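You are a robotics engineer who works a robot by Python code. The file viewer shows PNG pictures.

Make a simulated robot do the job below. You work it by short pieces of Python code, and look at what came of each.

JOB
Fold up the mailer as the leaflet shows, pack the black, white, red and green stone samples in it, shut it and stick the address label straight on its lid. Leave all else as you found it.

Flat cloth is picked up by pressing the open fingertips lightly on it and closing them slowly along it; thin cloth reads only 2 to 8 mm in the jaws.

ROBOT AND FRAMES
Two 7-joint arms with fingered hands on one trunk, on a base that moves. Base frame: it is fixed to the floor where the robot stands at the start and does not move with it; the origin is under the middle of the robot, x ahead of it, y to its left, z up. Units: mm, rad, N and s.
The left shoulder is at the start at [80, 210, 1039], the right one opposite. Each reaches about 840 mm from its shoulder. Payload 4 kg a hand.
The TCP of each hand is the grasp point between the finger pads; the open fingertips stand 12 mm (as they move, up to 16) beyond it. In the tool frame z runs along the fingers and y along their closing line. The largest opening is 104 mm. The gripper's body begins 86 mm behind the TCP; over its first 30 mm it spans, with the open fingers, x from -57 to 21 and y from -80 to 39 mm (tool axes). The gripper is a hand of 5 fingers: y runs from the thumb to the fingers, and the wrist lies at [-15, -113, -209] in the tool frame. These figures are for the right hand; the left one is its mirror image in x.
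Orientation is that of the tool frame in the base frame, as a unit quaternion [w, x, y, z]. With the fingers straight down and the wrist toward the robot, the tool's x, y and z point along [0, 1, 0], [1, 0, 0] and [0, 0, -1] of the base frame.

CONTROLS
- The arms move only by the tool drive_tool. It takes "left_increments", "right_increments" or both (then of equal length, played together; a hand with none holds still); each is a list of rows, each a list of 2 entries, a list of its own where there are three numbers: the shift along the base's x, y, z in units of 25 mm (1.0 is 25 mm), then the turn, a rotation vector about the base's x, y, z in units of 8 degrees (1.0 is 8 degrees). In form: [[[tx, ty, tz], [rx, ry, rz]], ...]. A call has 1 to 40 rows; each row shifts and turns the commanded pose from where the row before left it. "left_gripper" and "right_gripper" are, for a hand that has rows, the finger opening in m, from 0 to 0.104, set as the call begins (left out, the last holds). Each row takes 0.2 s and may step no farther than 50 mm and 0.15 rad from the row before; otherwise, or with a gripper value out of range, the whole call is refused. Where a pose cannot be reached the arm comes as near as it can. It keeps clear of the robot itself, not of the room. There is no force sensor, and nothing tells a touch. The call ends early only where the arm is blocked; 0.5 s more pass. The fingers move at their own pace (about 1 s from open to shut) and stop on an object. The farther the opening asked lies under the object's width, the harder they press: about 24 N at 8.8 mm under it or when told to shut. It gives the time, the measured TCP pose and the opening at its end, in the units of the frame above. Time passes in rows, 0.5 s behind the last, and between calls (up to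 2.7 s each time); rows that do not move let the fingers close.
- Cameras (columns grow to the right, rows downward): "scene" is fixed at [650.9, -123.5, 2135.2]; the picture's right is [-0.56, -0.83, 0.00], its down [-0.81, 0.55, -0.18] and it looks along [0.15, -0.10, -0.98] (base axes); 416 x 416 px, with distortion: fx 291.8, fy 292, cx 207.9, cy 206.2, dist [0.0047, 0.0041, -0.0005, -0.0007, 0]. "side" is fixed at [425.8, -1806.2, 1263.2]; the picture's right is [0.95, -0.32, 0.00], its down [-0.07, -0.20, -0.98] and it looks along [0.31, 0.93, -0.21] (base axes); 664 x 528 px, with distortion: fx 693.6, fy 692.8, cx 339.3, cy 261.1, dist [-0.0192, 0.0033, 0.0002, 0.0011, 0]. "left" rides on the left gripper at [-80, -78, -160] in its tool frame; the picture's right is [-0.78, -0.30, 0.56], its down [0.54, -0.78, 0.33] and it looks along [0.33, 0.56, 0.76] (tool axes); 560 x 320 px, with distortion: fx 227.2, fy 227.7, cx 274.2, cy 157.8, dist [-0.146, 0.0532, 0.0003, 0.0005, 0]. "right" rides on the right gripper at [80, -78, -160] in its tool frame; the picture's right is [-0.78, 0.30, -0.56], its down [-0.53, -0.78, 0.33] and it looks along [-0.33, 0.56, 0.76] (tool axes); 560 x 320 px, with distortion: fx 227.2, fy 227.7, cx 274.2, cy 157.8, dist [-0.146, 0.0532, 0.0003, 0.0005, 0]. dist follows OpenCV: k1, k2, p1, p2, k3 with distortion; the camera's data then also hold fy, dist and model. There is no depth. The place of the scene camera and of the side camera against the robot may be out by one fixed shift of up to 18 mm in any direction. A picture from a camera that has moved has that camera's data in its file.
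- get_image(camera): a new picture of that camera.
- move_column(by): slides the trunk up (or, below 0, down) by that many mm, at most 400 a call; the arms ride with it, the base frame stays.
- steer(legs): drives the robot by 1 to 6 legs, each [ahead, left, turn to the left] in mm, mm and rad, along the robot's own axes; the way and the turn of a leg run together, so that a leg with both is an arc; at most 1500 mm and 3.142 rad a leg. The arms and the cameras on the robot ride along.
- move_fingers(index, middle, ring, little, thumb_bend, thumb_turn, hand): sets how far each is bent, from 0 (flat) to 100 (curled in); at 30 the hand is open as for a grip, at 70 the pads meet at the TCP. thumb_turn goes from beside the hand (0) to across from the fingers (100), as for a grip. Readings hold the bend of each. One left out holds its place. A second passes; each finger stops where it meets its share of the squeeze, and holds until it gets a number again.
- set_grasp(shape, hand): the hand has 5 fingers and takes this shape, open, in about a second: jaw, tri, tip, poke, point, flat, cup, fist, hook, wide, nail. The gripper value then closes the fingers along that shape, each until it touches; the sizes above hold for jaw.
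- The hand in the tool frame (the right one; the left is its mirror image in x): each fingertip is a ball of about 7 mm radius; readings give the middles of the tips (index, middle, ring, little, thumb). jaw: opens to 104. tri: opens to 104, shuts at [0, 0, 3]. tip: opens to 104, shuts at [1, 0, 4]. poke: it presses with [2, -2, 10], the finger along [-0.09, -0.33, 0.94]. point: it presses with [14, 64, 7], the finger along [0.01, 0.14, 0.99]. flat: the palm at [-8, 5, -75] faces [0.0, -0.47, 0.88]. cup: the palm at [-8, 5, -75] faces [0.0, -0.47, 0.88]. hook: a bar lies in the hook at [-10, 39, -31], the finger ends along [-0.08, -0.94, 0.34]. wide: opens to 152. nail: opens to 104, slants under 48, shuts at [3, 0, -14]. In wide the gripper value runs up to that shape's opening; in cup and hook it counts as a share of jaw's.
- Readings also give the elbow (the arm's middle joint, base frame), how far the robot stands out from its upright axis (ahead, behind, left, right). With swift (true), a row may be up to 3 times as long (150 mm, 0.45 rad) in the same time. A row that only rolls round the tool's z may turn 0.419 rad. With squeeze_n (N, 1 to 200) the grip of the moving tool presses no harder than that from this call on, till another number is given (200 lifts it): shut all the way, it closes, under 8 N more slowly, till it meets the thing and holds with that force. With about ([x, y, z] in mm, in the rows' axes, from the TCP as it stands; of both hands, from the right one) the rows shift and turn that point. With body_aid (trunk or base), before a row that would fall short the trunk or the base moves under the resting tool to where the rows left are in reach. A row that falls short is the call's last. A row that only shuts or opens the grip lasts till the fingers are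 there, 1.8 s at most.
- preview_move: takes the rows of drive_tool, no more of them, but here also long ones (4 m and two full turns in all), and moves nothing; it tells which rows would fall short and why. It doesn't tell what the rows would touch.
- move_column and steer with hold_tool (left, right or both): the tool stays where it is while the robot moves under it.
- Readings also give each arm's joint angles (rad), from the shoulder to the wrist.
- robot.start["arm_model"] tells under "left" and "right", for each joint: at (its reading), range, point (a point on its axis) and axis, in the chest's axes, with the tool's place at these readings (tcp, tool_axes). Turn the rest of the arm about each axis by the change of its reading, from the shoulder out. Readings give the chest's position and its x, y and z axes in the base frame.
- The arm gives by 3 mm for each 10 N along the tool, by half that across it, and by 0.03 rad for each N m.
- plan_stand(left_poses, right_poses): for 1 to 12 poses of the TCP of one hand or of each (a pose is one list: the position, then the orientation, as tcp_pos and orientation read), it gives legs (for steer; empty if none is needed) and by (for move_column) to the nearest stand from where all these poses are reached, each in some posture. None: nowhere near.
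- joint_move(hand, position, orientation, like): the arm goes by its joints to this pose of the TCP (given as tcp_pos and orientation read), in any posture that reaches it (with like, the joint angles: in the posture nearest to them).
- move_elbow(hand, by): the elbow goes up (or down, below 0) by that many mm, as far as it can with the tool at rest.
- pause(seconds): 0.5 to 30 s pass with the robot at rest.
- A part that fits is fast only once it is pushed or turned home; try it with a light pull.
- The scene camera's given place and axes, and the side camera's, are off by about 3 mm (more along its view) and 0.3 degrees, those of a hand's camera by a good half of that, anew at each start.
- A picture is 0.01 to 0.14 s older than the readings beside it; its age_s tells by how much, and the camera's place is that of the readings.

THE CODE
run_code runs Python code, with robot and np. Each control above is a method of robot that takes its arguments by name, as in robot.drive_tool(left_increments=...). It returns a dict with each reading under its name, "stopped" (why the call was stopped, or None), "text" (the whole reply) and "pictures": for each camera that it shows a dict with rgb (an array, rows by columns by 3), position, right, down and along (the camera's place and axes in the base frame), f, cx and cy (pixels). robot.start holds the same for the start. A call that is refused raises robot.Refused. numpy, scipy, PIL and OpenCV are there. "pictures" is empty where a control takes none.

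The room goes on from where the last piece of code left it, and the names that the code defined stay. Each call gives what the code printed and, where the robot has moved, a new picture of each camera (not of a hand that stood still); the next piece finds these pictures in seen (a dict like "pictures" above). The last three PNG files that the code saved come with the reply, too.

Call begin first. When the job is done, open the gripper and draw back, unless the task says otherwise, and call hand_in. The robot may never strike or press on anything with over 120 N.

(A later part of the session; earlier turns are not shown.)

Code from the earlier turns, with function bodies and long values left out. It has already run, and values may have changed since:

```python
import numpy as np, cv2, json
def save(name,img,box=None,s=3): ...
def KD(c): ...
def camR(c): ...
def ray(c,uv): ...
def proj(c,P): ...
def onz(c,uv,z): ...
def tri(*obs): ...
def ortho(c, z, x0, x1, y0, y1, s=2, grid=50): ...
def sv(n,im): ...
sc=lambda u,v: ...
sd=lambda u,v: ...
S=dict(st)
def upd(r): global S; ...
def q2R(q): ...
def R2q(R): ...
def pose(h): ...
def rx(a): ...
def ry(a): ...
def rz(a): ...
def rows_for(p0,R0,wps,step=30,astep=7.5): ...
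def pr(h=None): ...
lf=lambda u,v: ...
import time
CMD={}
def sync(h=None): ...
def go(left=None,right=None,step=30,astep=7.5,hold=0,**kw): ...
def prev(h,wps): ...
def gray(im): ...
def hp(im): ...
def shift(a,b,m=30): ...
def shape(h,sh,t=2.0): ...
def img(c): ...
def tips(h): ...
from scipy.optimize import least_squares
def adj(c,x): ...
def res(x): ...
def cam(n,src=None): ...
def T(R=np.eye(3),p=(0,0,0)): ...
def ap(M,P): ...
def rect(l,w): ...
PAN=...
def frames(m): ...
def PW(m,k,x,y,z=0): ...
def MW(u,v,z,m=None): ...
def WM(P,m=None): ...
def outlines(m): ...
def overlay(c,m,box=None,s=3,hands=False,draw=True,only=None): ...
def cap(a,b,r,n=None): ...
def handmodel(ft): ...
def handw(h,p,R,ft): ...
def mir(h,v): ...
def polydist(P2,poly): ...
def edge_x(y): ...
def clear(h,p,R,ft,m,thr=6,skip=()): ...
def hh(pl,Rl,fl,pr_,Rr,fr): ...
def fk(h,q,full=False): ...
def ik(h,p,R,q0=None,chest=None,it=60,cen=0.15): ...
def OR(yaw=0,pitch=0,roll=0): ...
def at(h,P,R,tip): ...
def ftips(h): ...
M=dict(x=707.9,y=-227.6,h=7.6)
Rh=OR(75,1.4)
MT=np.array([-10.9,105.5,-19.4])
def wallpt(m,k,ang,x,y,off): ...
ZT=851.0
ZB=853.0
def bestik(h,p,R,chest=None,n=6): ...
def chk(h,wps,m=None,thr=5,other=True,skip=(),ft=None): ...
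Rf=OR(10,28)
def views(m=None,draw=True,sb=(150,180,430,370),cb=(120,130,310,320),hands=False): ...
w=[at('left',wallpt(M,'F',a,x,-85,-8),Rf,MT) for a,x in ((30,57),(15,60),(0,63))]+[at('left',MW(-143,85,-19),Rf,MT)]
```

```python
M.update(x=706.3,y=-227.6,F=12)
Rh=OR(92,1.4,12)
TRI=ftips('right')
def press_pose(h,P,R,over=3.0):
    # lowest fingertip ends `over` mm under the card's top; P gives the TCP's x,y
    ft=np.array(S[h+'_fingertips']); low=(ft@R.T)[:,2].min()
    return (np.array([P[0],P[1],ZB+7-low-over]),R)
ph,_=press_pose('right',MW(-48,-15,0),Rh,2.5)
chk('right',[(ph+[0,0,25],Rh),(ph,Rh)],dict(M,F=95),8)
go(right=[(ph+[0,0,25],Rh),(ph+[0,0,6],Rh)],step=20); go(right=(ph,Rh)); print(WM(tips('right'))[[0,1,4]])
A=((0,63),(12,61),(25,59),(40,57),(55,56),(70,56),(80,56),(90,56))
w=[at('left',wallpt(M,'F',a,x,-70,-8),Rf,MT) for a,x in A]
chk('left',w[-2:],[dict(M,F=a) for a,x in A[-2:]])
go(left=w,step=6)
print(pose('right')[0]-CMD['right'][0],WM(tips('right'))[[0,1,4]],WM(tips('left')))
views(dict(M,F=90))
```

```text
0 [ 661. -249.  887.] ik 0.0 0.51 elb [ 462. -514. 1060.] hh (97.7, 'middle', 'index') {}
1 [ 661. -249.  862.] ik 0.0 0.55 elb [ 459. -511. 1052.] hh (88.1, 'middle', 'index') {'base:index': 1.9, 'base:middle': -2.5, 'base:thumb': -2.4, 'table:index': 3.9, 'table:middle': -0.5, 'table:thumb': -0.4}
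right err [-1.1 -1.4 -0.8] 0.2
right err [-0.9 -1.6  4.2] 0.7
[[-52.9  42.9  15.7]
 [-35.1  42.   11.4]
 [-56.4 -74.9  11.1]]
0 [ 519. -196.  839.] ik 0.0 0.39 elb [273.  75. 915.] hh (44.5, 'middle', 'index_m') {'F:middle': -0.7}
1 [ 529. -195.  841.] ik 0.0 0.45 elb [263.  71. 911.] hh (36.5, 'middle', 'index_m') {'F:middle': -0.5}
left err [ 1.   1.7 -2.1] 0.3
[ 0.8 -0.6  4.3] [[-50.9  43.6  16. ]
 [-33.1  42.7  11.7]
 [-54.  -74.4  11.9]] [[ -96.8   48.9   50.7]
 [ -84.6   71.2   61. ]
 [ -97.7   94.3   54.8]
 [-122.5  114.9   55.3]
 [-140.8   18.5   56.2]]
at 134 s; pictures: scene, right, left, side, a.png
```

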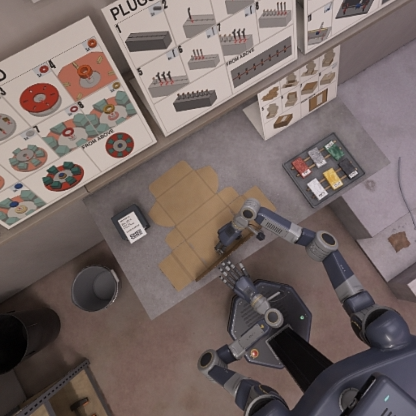

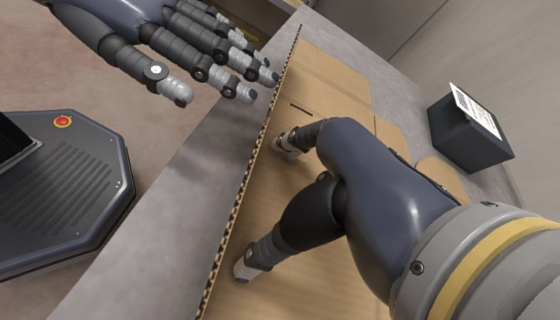

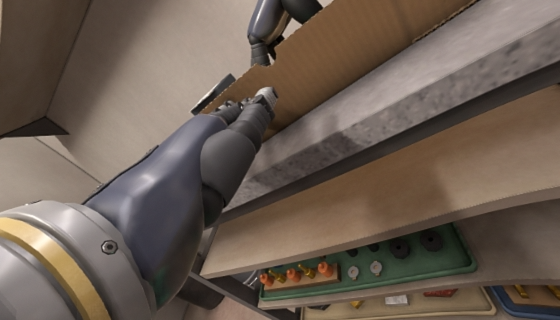

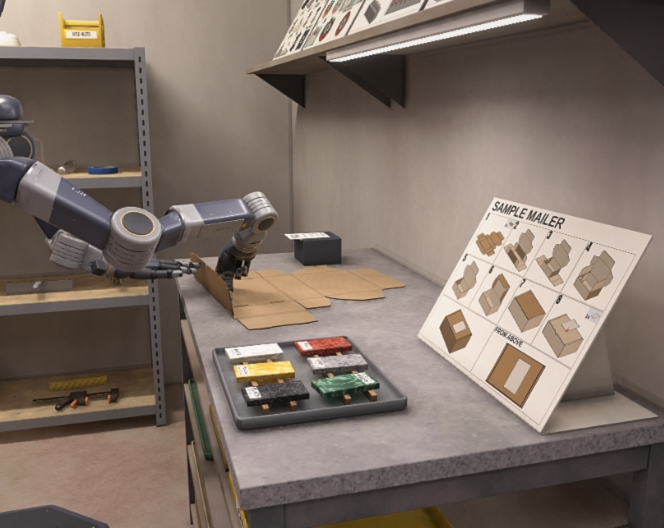

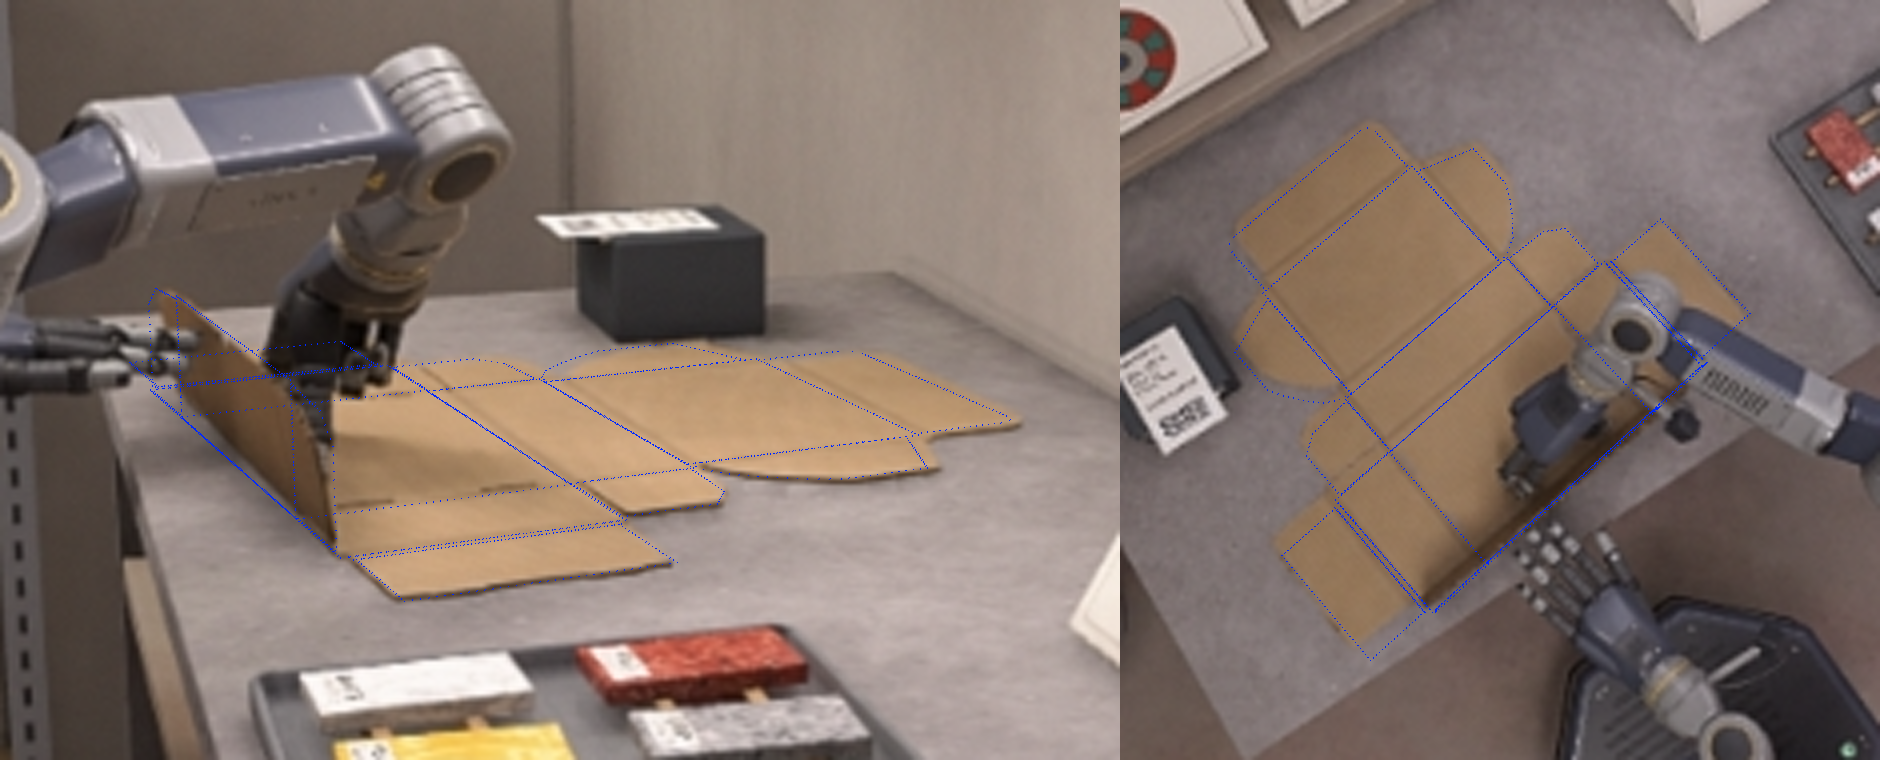

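```python
Vh=dict(seen)
go(left=at('left',MW(-175,70,55),Rf,MT),step=12)
upd(robot.pause(seconds=2))
views(dict(M,F=60))
```

```text
at 138 s; pictures: scene, left, side, a.png
```

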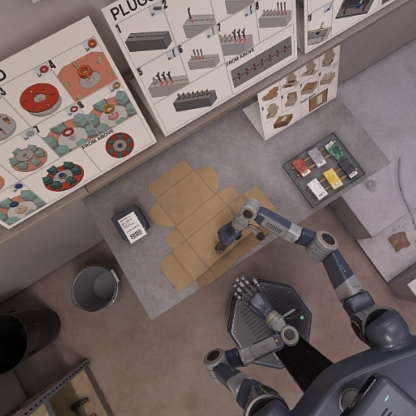

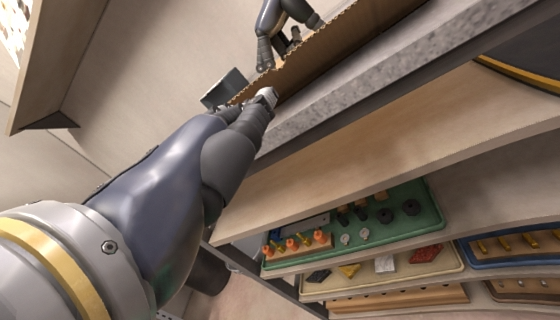

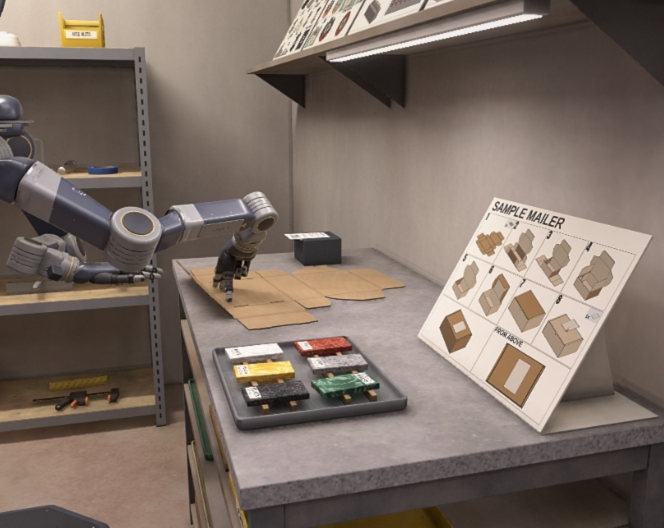

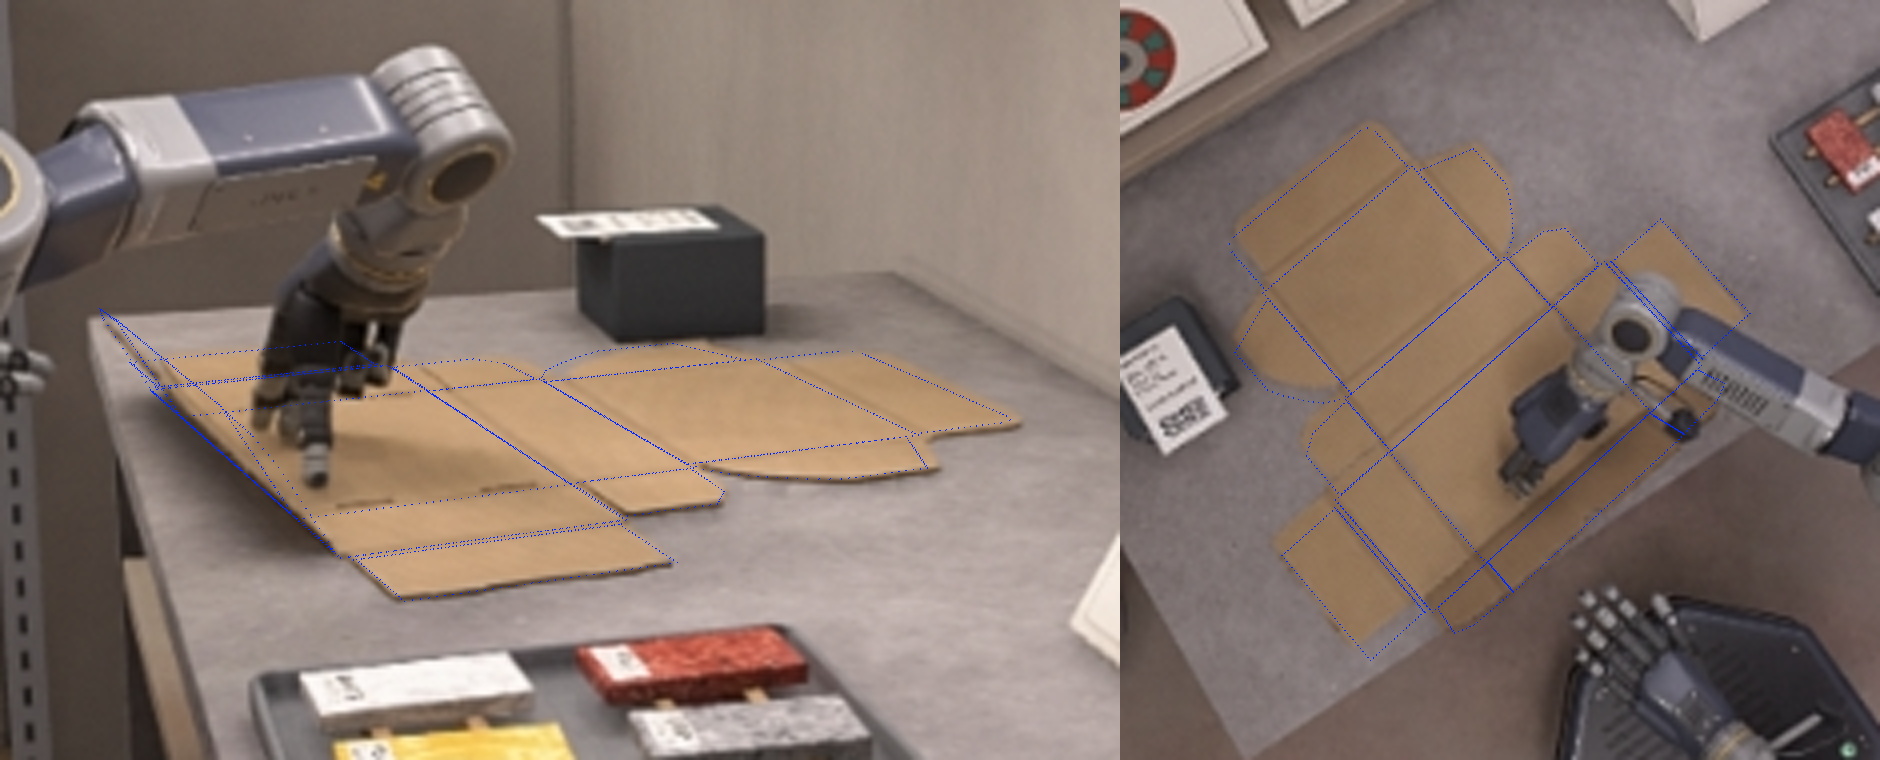

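```python
src='''
from scipy.ndimage import map_coordinates
def robot_spheres():
    out=[]
    for h in ('left','right'):
        P,r,nm=handw(h,*pose(h),ftips(h)); out.append(np.c_[P,r+2,np.full(len(r),h=='left')])
        _,_,pts,_=fk(h,S[h+'_joint angles'],True); Q=pts@np.array(S['chest axes'])+S['chest position']
        a=np.array(cap(Q[1],Q[3],65)+cap(Q[3],Q[5],55)); out.append(np.c_[a,np.full(len(a),h=='left')])
    return np.vstack(out)
def snap(names=('side','scene','left','right')):
    d={n:cam(n,{n:img(n)}) for n in names}; sp=robot_spheres()
    for n in d: d[n]=dict(d[n],sp=sp,name=n)
    return d
def samples(m,only=None,sp=7):
    L=[]
    for k,(par,o,a,poly) in PAN.items():
        if only and k not in only: continue
        poly=np.array(poly,float)
        if k=='base': continue
        for a_,b_ in zip(poly,np.roll(poly,-1,0)):
            l=np.linalg.norm(b_-a_)
            if l<8: continue
            if a_[0]==0 and b_[0]==0 and abs(m.get(k,0))<20: continue
            if a_[0]==b_[0] and a_[0]>0 and k in('B','D','L','R','L2','R2'): continue
            if a_[1]==b_[1] and k in('F','B','D'): continue
            n=max(1,int(l/sp))
            for t in (np.arange(n)+.5)/n: L.append((k,a_+t*(b_-a_),(b_-a_)/l))
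    ks=np.array([l[0] for l in L]); return ks,np.array([np.r_[l[1],0] for l in L]),np.array([np.r_[l[2],0] for l in L])
def world(m,ks,X):
    F=frames(m); P=np.zeros_like(X)
    for k in set(ks): i=ks==k; P[i]=ap(F[k],X[i])
    return P
def visible(c,m,ks,P):
    o=np.array(c['position']); D=P-o; Ln=np.linalg.norm(D,axis=1); D=D/Ln[:,None]; ok=np.ones(len(P),bool); F=frames(m)
    for k in PAN:
        n=F[k][:3,2]; den=D@n; t=((F[k][:3,3]-o)@n)/np.where(abs(den)<1e-6,1e-6,den)
        hit=(t>0)&(t<Ln-4)&(ks!=k)
        if hit.any():
            Q=(o+D[hit]*t[hit,None]-F[k][:3,3])@F[k][:3,:3]; ins=polydist(Q[:,:2],PAN[k][3])==0
            ok[np.where(hit)[0][ins]]=False
    sp=c.get('sp')
    if sp is not None:
        V=sp[:,:3]-o; keep=np.linalg.norm(V,axis=1)>sp[:,3]+8; V=V[keep]; r=sp[keep,3]
        t=D@V.T; d2=(V*V).sum(1)[None]-t*t; ok&=~((d2<r[None]**2)&(t>0)&(t<Ln[:,None])).any(1)
    d=D@camR(c).T; ok&=(d[:,2]>0.1)&(np.hypot(d[:,0],d[:,1])<1.9*d[:,2])
    uv=proj(c,P); H,W=c['rgb'].shape[:2]; ok&=(uv[:,0]>3)&(uv[:,0]<W-4)&(uv[:,1]>3)&(uv[:,1]<H-4)
    return ok
def fit(m,V,params,rs=(14,10,7,5,3.5,2.5,2.5),only=None,quiet=False):
    """rs: search ranges in mm"""
    m=dict(m); m0=dict(m)
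    IM={n:cv2.GaussianBlur(np.log(c['rgb'].astype(np.float32)+15),(0,0),0.6) for n,c in V.items()}
    for rr in rs:
        ks,X,E=samples(m,only); P=world(m,ks,X); P2=world(m,ks,X+E); obs=[]
        for n,c in V.items():
            ok=visible(c,m,ks,P)
            if ok.sum()<3: continue
            uv=proj(c,P[ok]); tg=proj(c,P2[ok])-uv; tl=np.linalg.norm(tg,axis=1); tg/=tl[:,None]+1e-9; nr=np.c_[-tg[:,1],tg[:,0]]
            mmpx=np.linalg.norm(P[ok]-c['position'],axis=1)/c['f']; rp=np.maximum(rr/mmpx,1.3)
            s=np.linspace(-1,1,25)[None]*rp[:,None]; g=0
            for ch in range(3):
                a=0
                for tt in (-1,0,1):
                    q=uv[:,None]+s[...,None]*nr[:,None]+tt*tg[:,None]
                    f=lambda q:map_coordinates(IM[n][...,ch],[q[...,1],q[...,0]],order=1,mode='nearest')
                    a=a+(f(q+0.7*nr[:,None])-f(q-0.7*nr[:,None]))/3
                g=g+a*a
            g=np.sqrt(g); w=np.minimum(g,0.5)*np.exp(-0.5*(s/rp[:,None]/0.9)**2); j=w.argmax(1); ii=np.arange(len(j))
            ww=g**2*(np.abs(s-s[ii,j][:,None])<=1.5); sb=(ww*s).sum(1)/(ww.sum(1)+1e-9)
            wt=np.clip((g[ii,j]-0.03)/0.12,0,1)*np.minimum(1,tl*mmpx*1.5)/np.sqrt(0.35**2+(0.8/mmpx)**2)
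            obs.append((c,ok,uv+sb[:,None]*nr,nr,wt))
        def res(x):
            mm=dict(m); mm.update(zip(params,x)); P=world(mm,ks,X)
            return np.concatenate([((proj(c,P[ok])-t)*nr).sum(1)*wt for c,ok,t,nr,wt in obs]+[(x-np.array([m0.get(p,ZT+1 if p=='z' else 0) for p in params]))/15])
        o=least_squares(res,[m.get(p,ZT+1 if p=='z' else 0) for p in params],loss='cauchy',f_scale=max(1,rr/3),max_nfev=8,diff_step=None)
        m.update(zip(params,[float(v) for v in o.x]))
    if not quiet: print('fit',{p:round(m[p],1) for p in params},'med',round(float(np.median(abs(o.fun))),2))
    return m
def overlay(c,m,box=None,s=3,hands=False,draw=True,only=None):
    im=c['rgb']
    if box is None: box=(0,0,im.shape[1],im.shape[0])
    x0,y0,x1,y1=box
    im=cv2.resize(im[y0:y1,x0:x1],None,fx=s,fy=s,interpolation=cv2.INTER_CUBIC)
    f=lambda P:(proj(c,P)-[x0,y0]+.5)*s-.5
    if draw:
        ks,X,E=samples(m,only,4); P=world(m,ks,X); ok=visible(c,m,ks,P)
        if ok.any():
          for q in f(P[ok]):
            u,v=int(round(q[0])),int(round(q[1]))
            if 0<=u<im.shape[1]-1 and 0<=v<im.shape[0]-1: im[v:v+2,u:u+2]=(0,60,255)
    if hands:
        for h in ('left','right'):
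            for q in f(tips(h)):
                if abs(q).max()<5000: cv2.circle(im,(int(q[0]),int(q[1])),2,(255,0,0),-1)
    return im
def hst(l):
    H=max(i.shape[0] for i in l); return np.hstack([np.pad(i,((0,H-i.shape[0]),(0,0),(0,0))) for i in l])
def vst(l):
    W=max(i.shape[1] for i in l); return np.vstack([np.pad(i,((0,0),(0,W-i.shape[1]),(0,0))) for i in l])
def show(V,m=None,draw=True,sb=(150,160,410,350),cb=(125,130,305,320),name='a.png',hands=False,hs=1.35):
    m=m or M; r1=[];r2=[]
    if 'side' in V: r1.append(overlay(V['side'],m,sb,3.4,hands,draw))
    if 'scene' in V: r1.append(overlay(V['scene'],m,cb,3.4,hands,draw))
    for n in ('left','right'):
        if n in V: r2.append(overlay(V[n],m,None,hs,hands,draw))
    sv(name,vst([hst(r) for r in (r1,r2) if r]))
'''
open('lib2.py','w').write(src); exec(src)
V=snap(); t=time.time()
M=fit(dict(M,F=52),V,['x','y','h','F']); print(time.time()-t)
show(V)
```

```text
fit {'x': 717.1, 'y': -221.3, 'h': 5.3, 'F': 46.0} med 0.41
0.654486894607544
at 138 s; pictures: a.png
```

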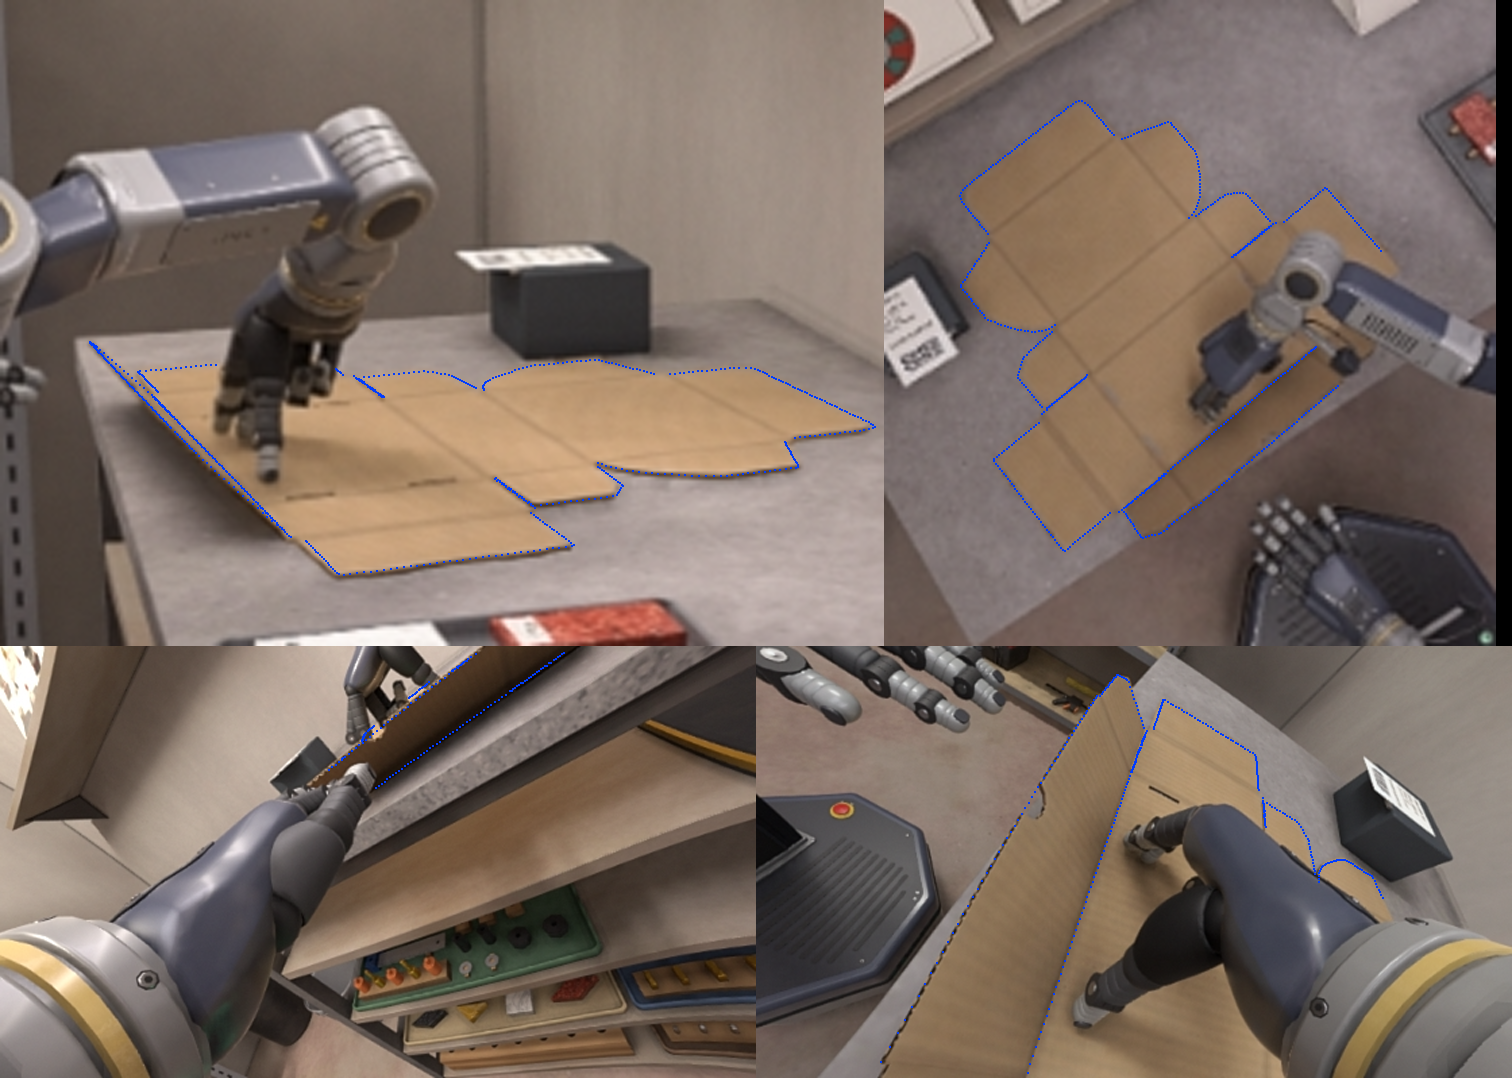

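```python
Vh2={n:dict(cam(n,Vh),sp=V['side']['sp']) for n in ('side','scene','right')}
fit(dict(M,F=82),Vh2,['F'])
go(right=(CMD['right'][0]+[0,0,20],Rh))
Rh=OR(92,1.4,3)
ph,_=press_pose('right',MW(24,-12,0),Rh,5)
go(right=[(ph+[0,0,22],Rh),(ph+[0,0,9],Rh)],step=25); go(right=(ph,Rh),step=4); print(WM(tips('right'))[[0,1,4]])
Rf=OR(8,18)
A=((40,62),(50,62),(65,63),(80,63),(95,63),(110,63),(125,63),(140,63))
w=[at('left',wallpt(M,'F',a,x,-35,-8),Rf,MT) for a,x in A]
chk('left',w[::7]+w[3:6:2],[dict(M,F=a) for a,x in A[::7]+A[3:6:2]])
go(left=w[:1],step=15)
go(left=w[1:5],step=6)
print(pose('right')[0]-CMD['right'][0],WM(tips('right'))[[0,1,4]],WM(tips('left'))[1])
V=snap(); M=fit(dict(M,F=92),V,['x','y','h','F']); show(V)
```

```text
fit {'F': 81.2} med 0.41
right err [-0.5 -2.  -1.1] 0.4
right err [-1.7  0.  -1.7] 0.3
right err [-0.8 -1.5  3.6] 0.7
[[ 16.7  45.7   9.8]
 [ 33.9  44.2   9.1]
 [ 19.4 -72.4   8. ]]
0 [ 490. -223.  835.] ik 0.0 0.38 elb [244.  41. 896.] hh (139.8, 'middle', 'index') {'F:index_m': 2.3, 'F:index': 1.8, 'F:middle_m': -1.4, 'F:middle': -2.6, 'F:ring': 2.4}
1 [ 585. -214.  848.] ik 0.0 0.58 elb [265.  12. 896.] hh (46.4, 'middle', 'index_p') {'F:middle': 0.6}
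2 [ 524. -219.  862.] ik 0.0 0.51 elb [212.  -1. 887.] hh (103.4, 'middle', 'palm') {'F:middle': -0.1}
3 [ 556. -216.  863.] ik 0.0 0.53 elb [238.  -1. 889.] hh (72.0, 'middle', 'palm') {'F:middle': 0.3}
left err [ 0.3  0.1 -1.9] 0.2
[-0.2 -1.7  5.3] [[ 17.3  45.4  11.3]
 [ 35.9  46.4  10.2]
 [ 20.3 -71.3   9.6]] [-82.9  35.1  72.2]
fit {'x': 715.8, 'y': -220.3, 'h': 4.5, 'F': 97.9} med 0.34
at 146 s; pictures: scene, right, left, side, a.png
```

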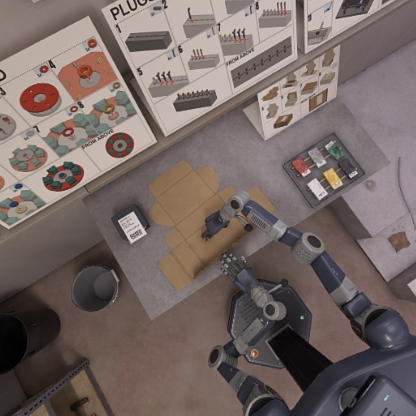

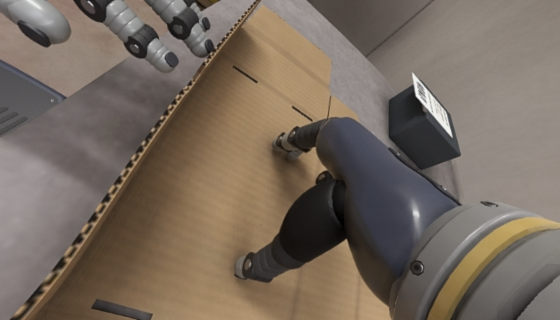

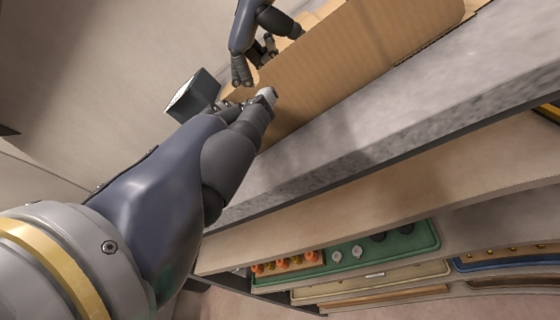

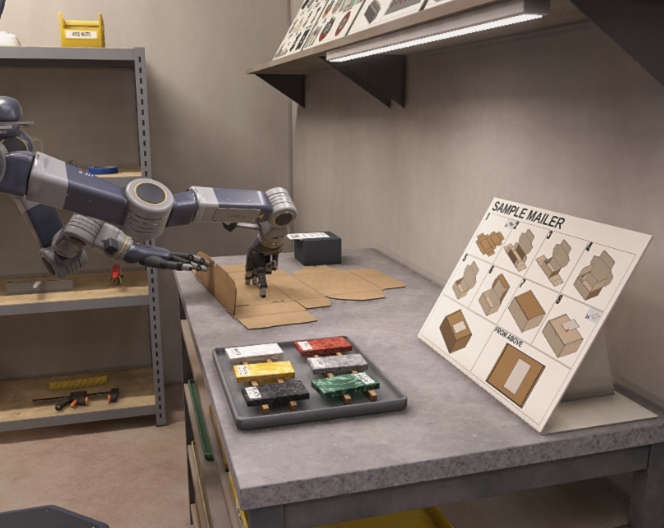

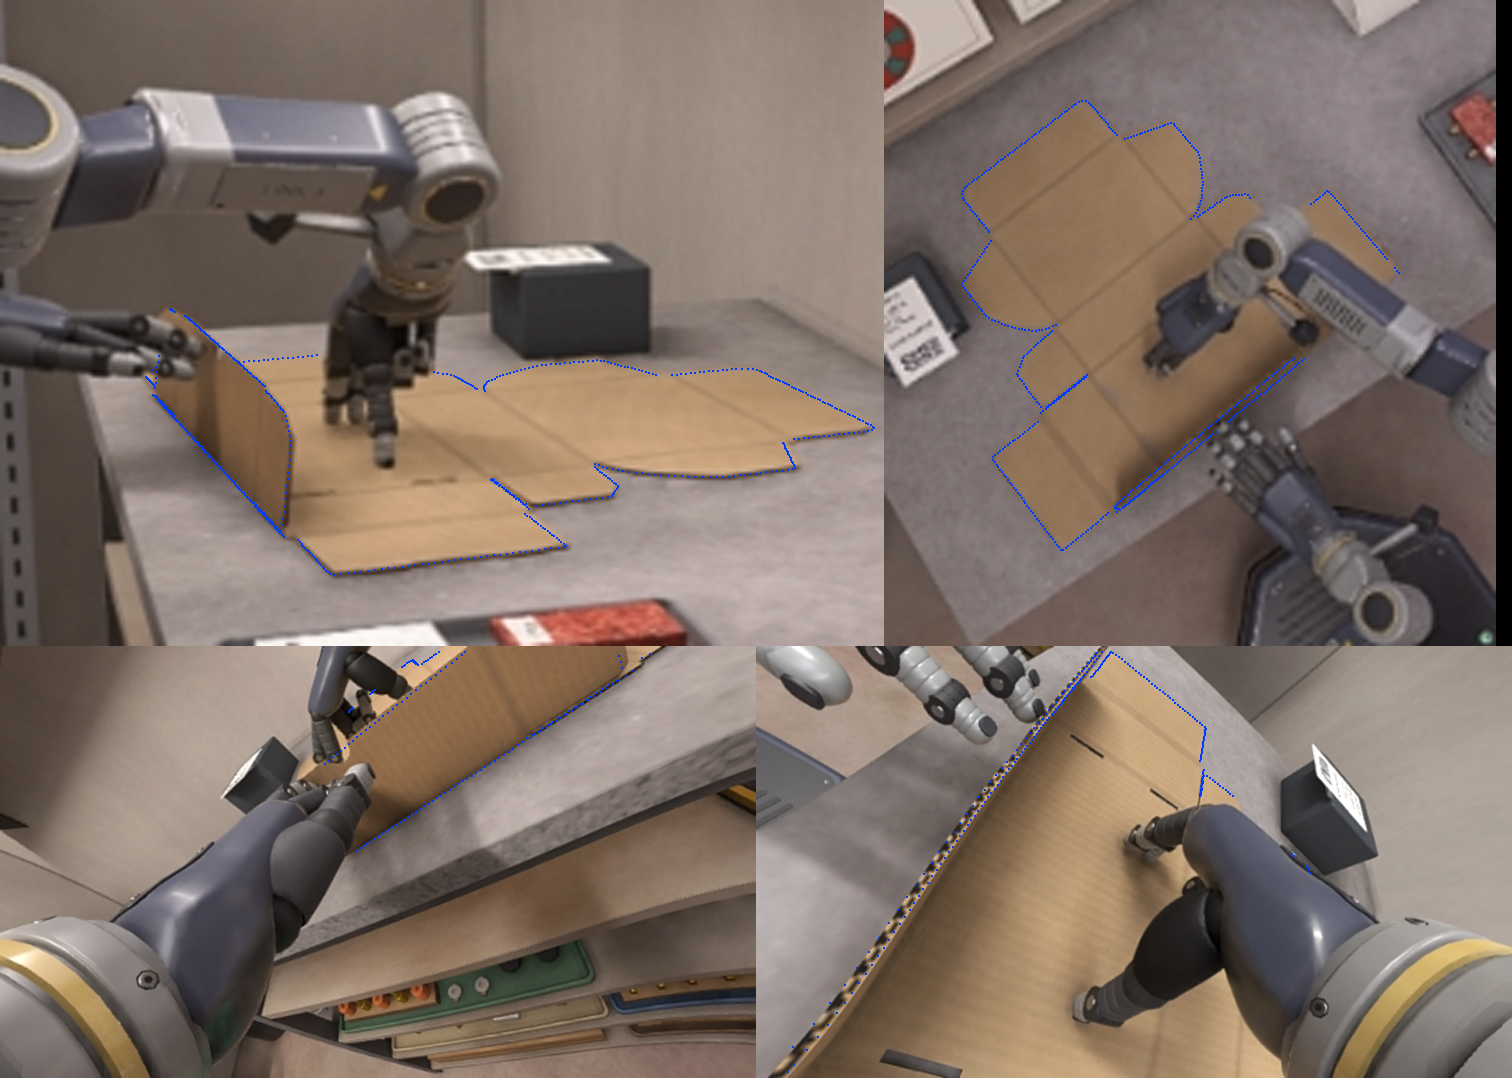

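```python
A=((105,55),(118,55),(130,56),(140,57))
w=[at('left',wallpt(M,'F',a,x,-35,-8),Rf,MT) for a,x in A]
go(left=w,step=6)
print(pose('right')[0]-CMD['right'][0],WM(tips('left'))[:3])
V=snap(); M=fit(dict(M,F=138),V,['x','y','h','F'])
A=((125,57),(105,57),(85,57),(60,60))
go(left=[at('left',wallpt(M,'F',a,x,-35,-8),Rf,MT) for a,x in A],step=10)
for i in range(2):
    V=snap(); M=fit(dict(M,F=92),V,['x','y','h','F'],rs=(25,18,12,7,5,3.5,2.5)); 
    if i==0: upd(robot.pause(seconds=20))
show(V)
```

```text
[-1.   0.2  5.7] [[-51.7  13.8  44.6]
 [-41.9  35.9  45. ]
 [-53.3  58.6  48.1]]
fit {'x': 717.7, 'y': -220.6, 'h': 4.4, 'F': 135.5} med 0.32
left err [ 0.7  1.5 -0.3] 0.3
fit {'x': 717.3, 'y': -220.7, 'h': 4.5, 'F': 98.5} med 0.35
fit {'x': 717.0, 'y': -220.7, 'h': 4.5, 'F': 98.2} med 0.33
at 176 s; pictures: scene, left, side, a.png
```

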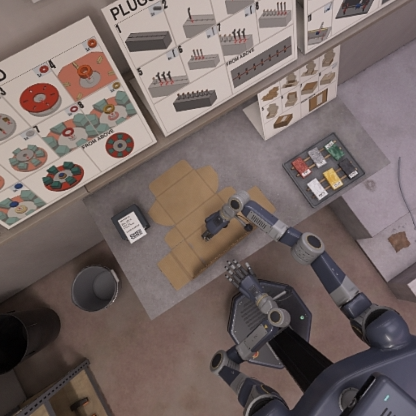

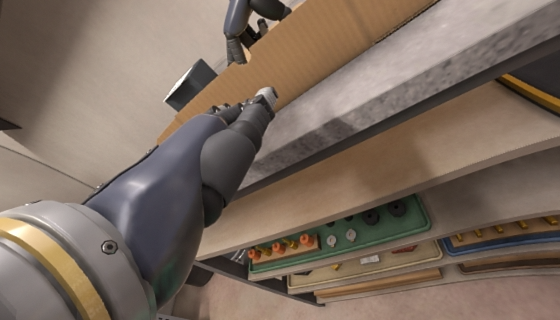

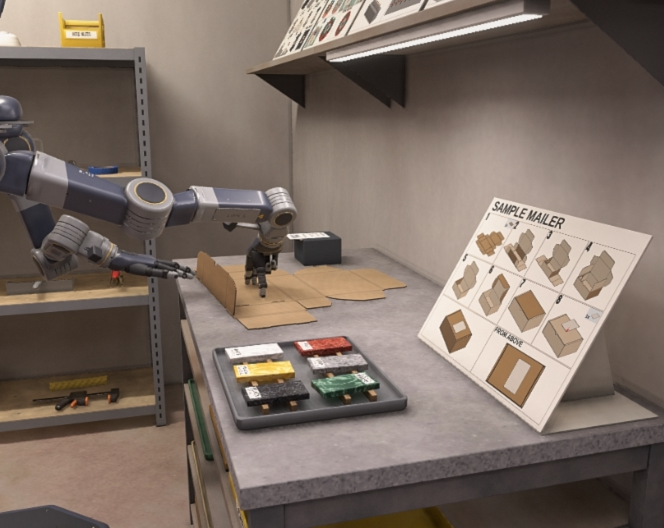

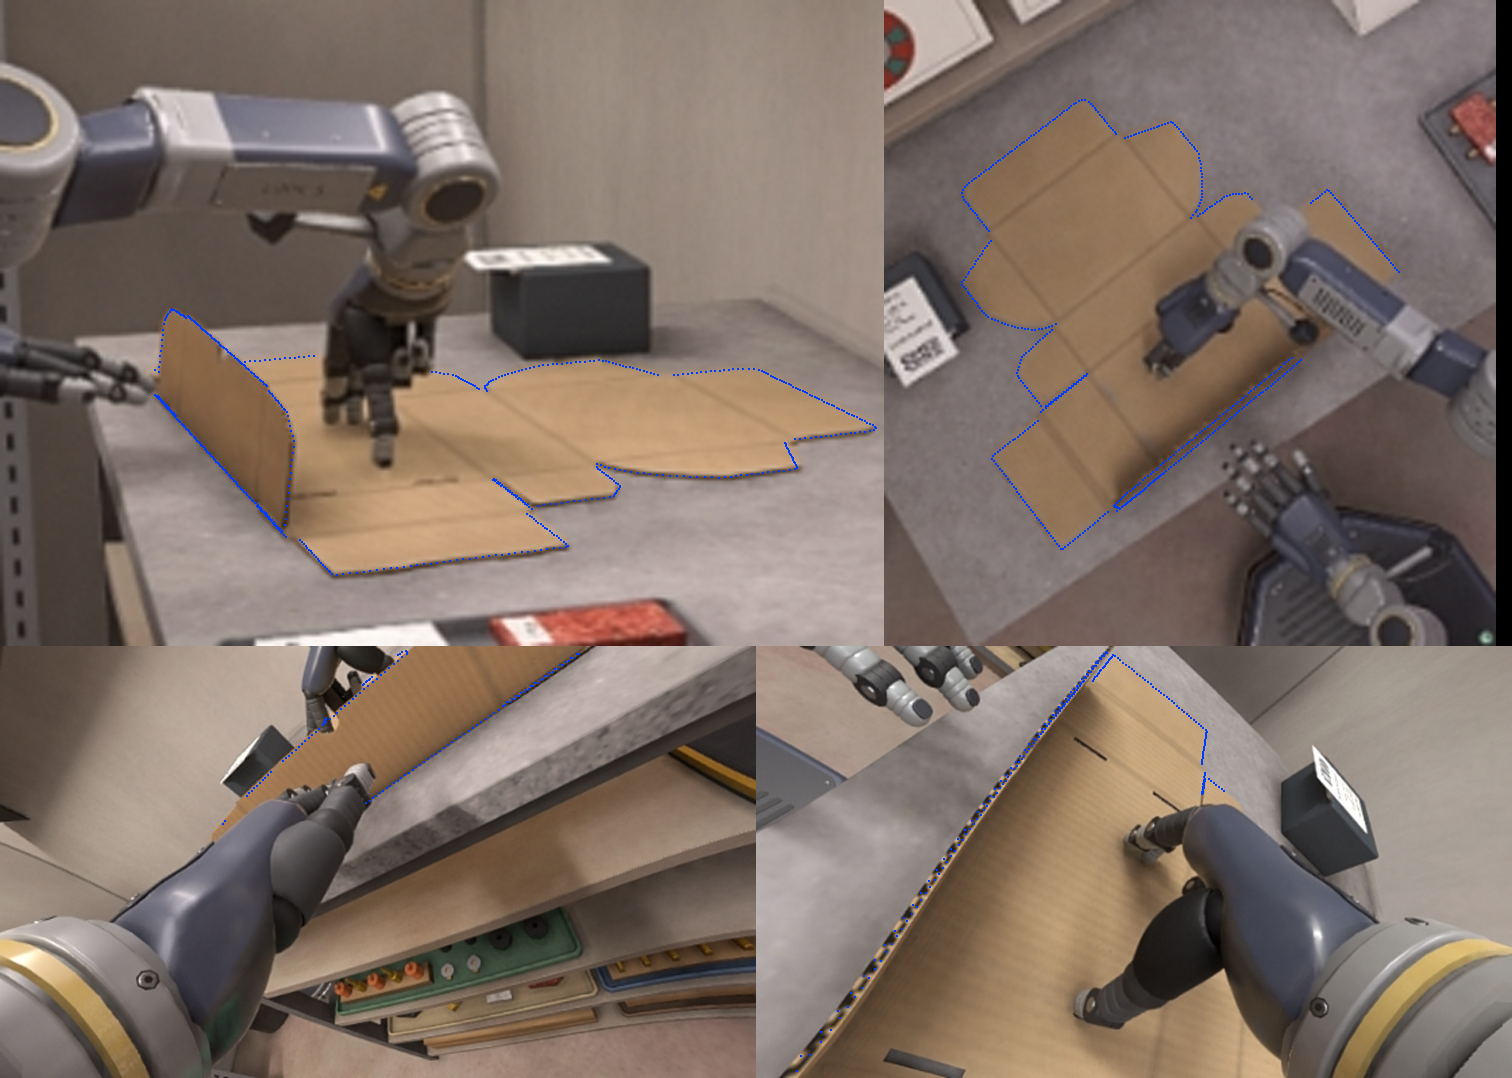

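```python
go(left=[(CMD['left'][0]+[-30,20,30],Rf),([560,-40,1030],OR(-10,0))],step=25)
upd(robot.set_grasp(shape='tri',hand='left'))
def drag(h,m1,dz=0,n=16):
    p,R=CMD[h]; u=WM(p); w=[]
    for t in np.linspace(0,1,n+1)[1:]:
        mm={k:M[k]+t*(m1[k]-M[k]) for k in 'xyh'}
        w.append((MW(u[0],u[1],u[2]+dz,mm),rz(mm['h']-M['h'])@R,1))
    return go(**{h:w})
go(right=(CMD['right'][0]+[0,0,2],CMD['right'][1]))
M1=dict(M,x=695,y=-185,h=-18)
drag('right',M1)
V=snap(); M=fit(M1,V,['x','y','h','F'],rs=(30,20,14,10,7,5,3.5,2.5)); show(V); pr()
```

```text
left err [-1.3  2.4 -2.8] 0.1
right err [-0.3 -0.6  3.3] 0.6
right err [-1.2 -1.1  3.2] 0.4
fit {'x': 673.3, 'y': -182.9, 'h': -13.8, 'F': 104.4} med 0.05
left tcp [ 559.1  -37.9 1026.8] z [0.0, -0.0, -1.0] y [0.98, -0.17, 0.0] w 99.0 elb [351.4, 170.8, 1018.0] q [0.84, 1.01, -0.91, 2.14, 0.84, -1.87, 0.55]
right tcp [ 713.  -205.3  863.2] z [-0.03, 0.04, -1.0] y [0.35, 0.94, 0.02] w 92.7 elb [453.1, -509.6, 1043.7] q [0.19, 1.1, -1.1, 0.92, 1.36, -1.1, -0.7]
t 187.6
at 188 s; pictures: scene, right, left, side, a.png
```

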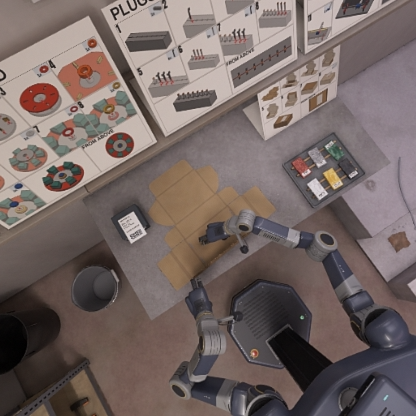

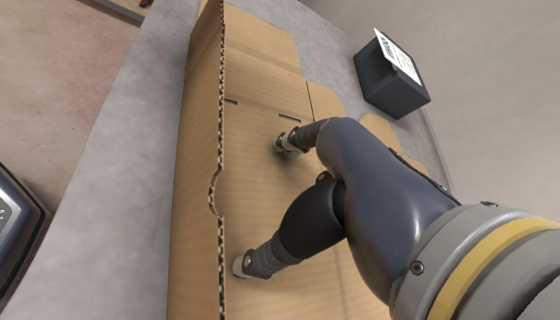

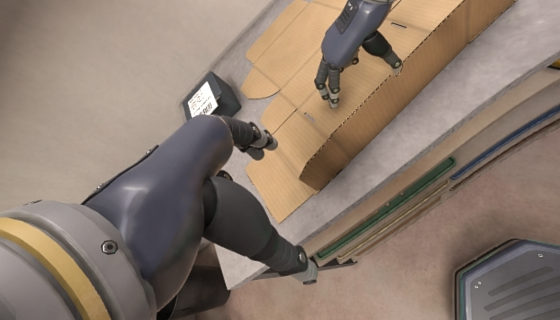

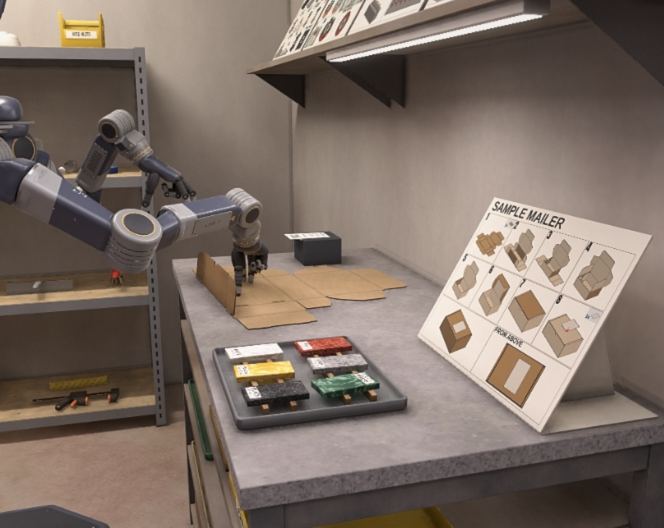

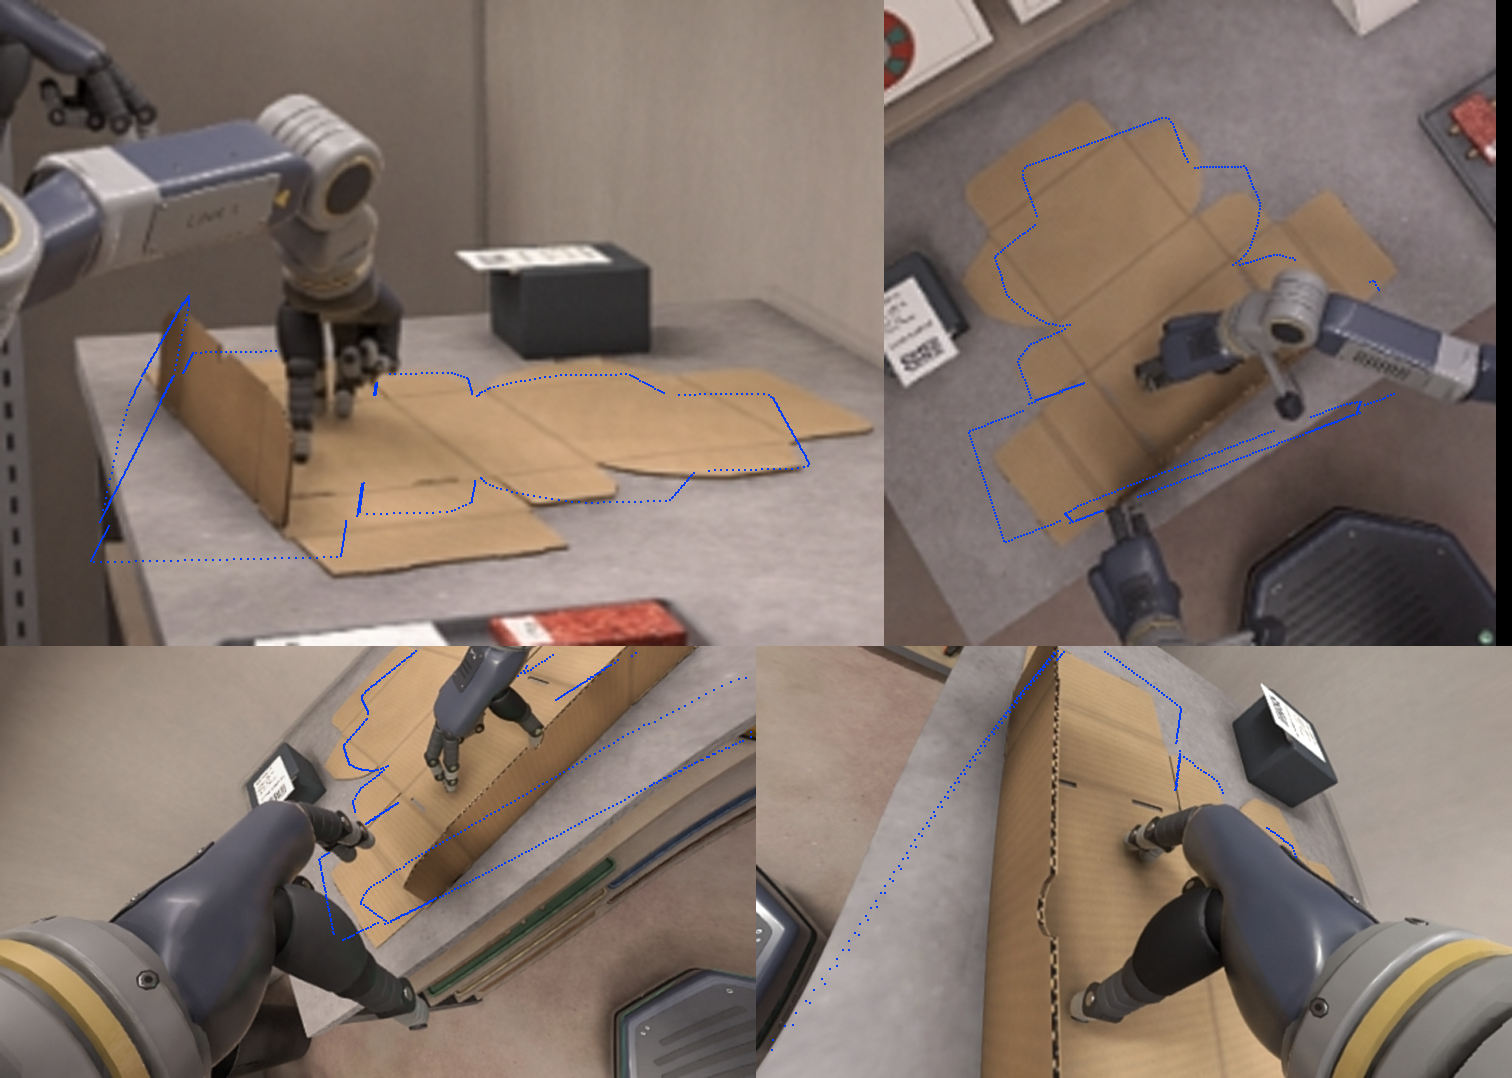

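```python
M=fit(dict(M,x=717,y=-220.7,h=4.5,F=98),V,['x','y','h','F'])
go(right=[(CMD['right'][0]+[10,0,40],CMD['right'][1]),(CMD['right'][0]+[10,-40,150],CMD['right'][1]),([660,-480,1040],OR(45,10))],step=25)
upd(robot.set_grasp(shape='flat',hand='right'))
r=upd(robot.steer(legs=[[90,0,0]])); sync(); print(S['robot x, y, heading'],S['chest position'])
upd(robot.move_fingers(thumb_bend=0,thumb_turn=0,hand='right'))
Rp=OR(M['h'],-5); pp=PW(M,'F',54,-30)
w=[(pp+[0,0,110],Rp),(pp,Rp)]
chk('left',w)
go(left=w[:1],left_gripper=0.05); go(left=w[1:],step=20)
go(left=(pp,Rp),left_gripper=0.0,squeeze_n=14,hold=5)
pr(); print(S['left_fingertips'],S['right_fingertips'])
V=snap(); M=fit(M,V,['x','y','h','F']); show(V)
```

```text
fit {'x': 716.4, 'y': -219.8, 'h': 4.2, 'F': 98.8} med 0.31
right err [-2.5 -0.7  0.1] 0.3
[208.7, -226.4, 0.0] [212.2, -231.0, 1188.2]
0 [ 643. -195. 1015.] ik 0.0 0.27 elb [ 560.  109. 1185.] hh (152.9, 'cam', 'thumb') {}
1 [ 643. -195.  905.] ik 0.0 0.48 elb [ 554.  113. 1142.] hh (143.1, 'cam', 'thumb') {'F:ring_m': 3.6}
left err [-1.5 -0.3 -0.8] 0.2
left err [-1.   2.1  1.1] 0.3
left err [-1.   1.8  1.1] 0.2
left tcp [ 641.7 -193.4  906.5] z [-0.09, -0.01, -1.0] y [0.99, 0.07, -0.09] w 0.2 elb [548.2, 118.1, 1129.7] q [0.42, 1.34, -1.69, 1.92, 0.75, -1.56, 1.61]
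right tcp [ 749.1 -480.9 1039.2] z [0.12, 0.12, -0.98] y [0.7, 0.7, 0.17] w 168.5 elb [421.4, -670.0, 1054.0] q [1.0, 1.12, -0.92, 1.58, 1.41, -1.42, -0.44]
t 204.4
[[-8.2, 3.6, 4.1], [10.1, 3.0, 2.7], [25.3, -5.2, -64.6], [36.2, -5.4, -69.7], [-0.3, -9.5, 3.3]] [[11.6, 94.2, -21.9], [-10.4, 105.1, -19.6], [-31.9, 96.8, -23.7], [-54.5, 75.2, -35.1], [107.2, -46.3, -89.7]]
fit {'x': 718.0, 'y': -220.3, 'h': 4.3, 'F': 93.9} med 0.38
at 204 s; pictures: scene, right, left, side, a.png
```

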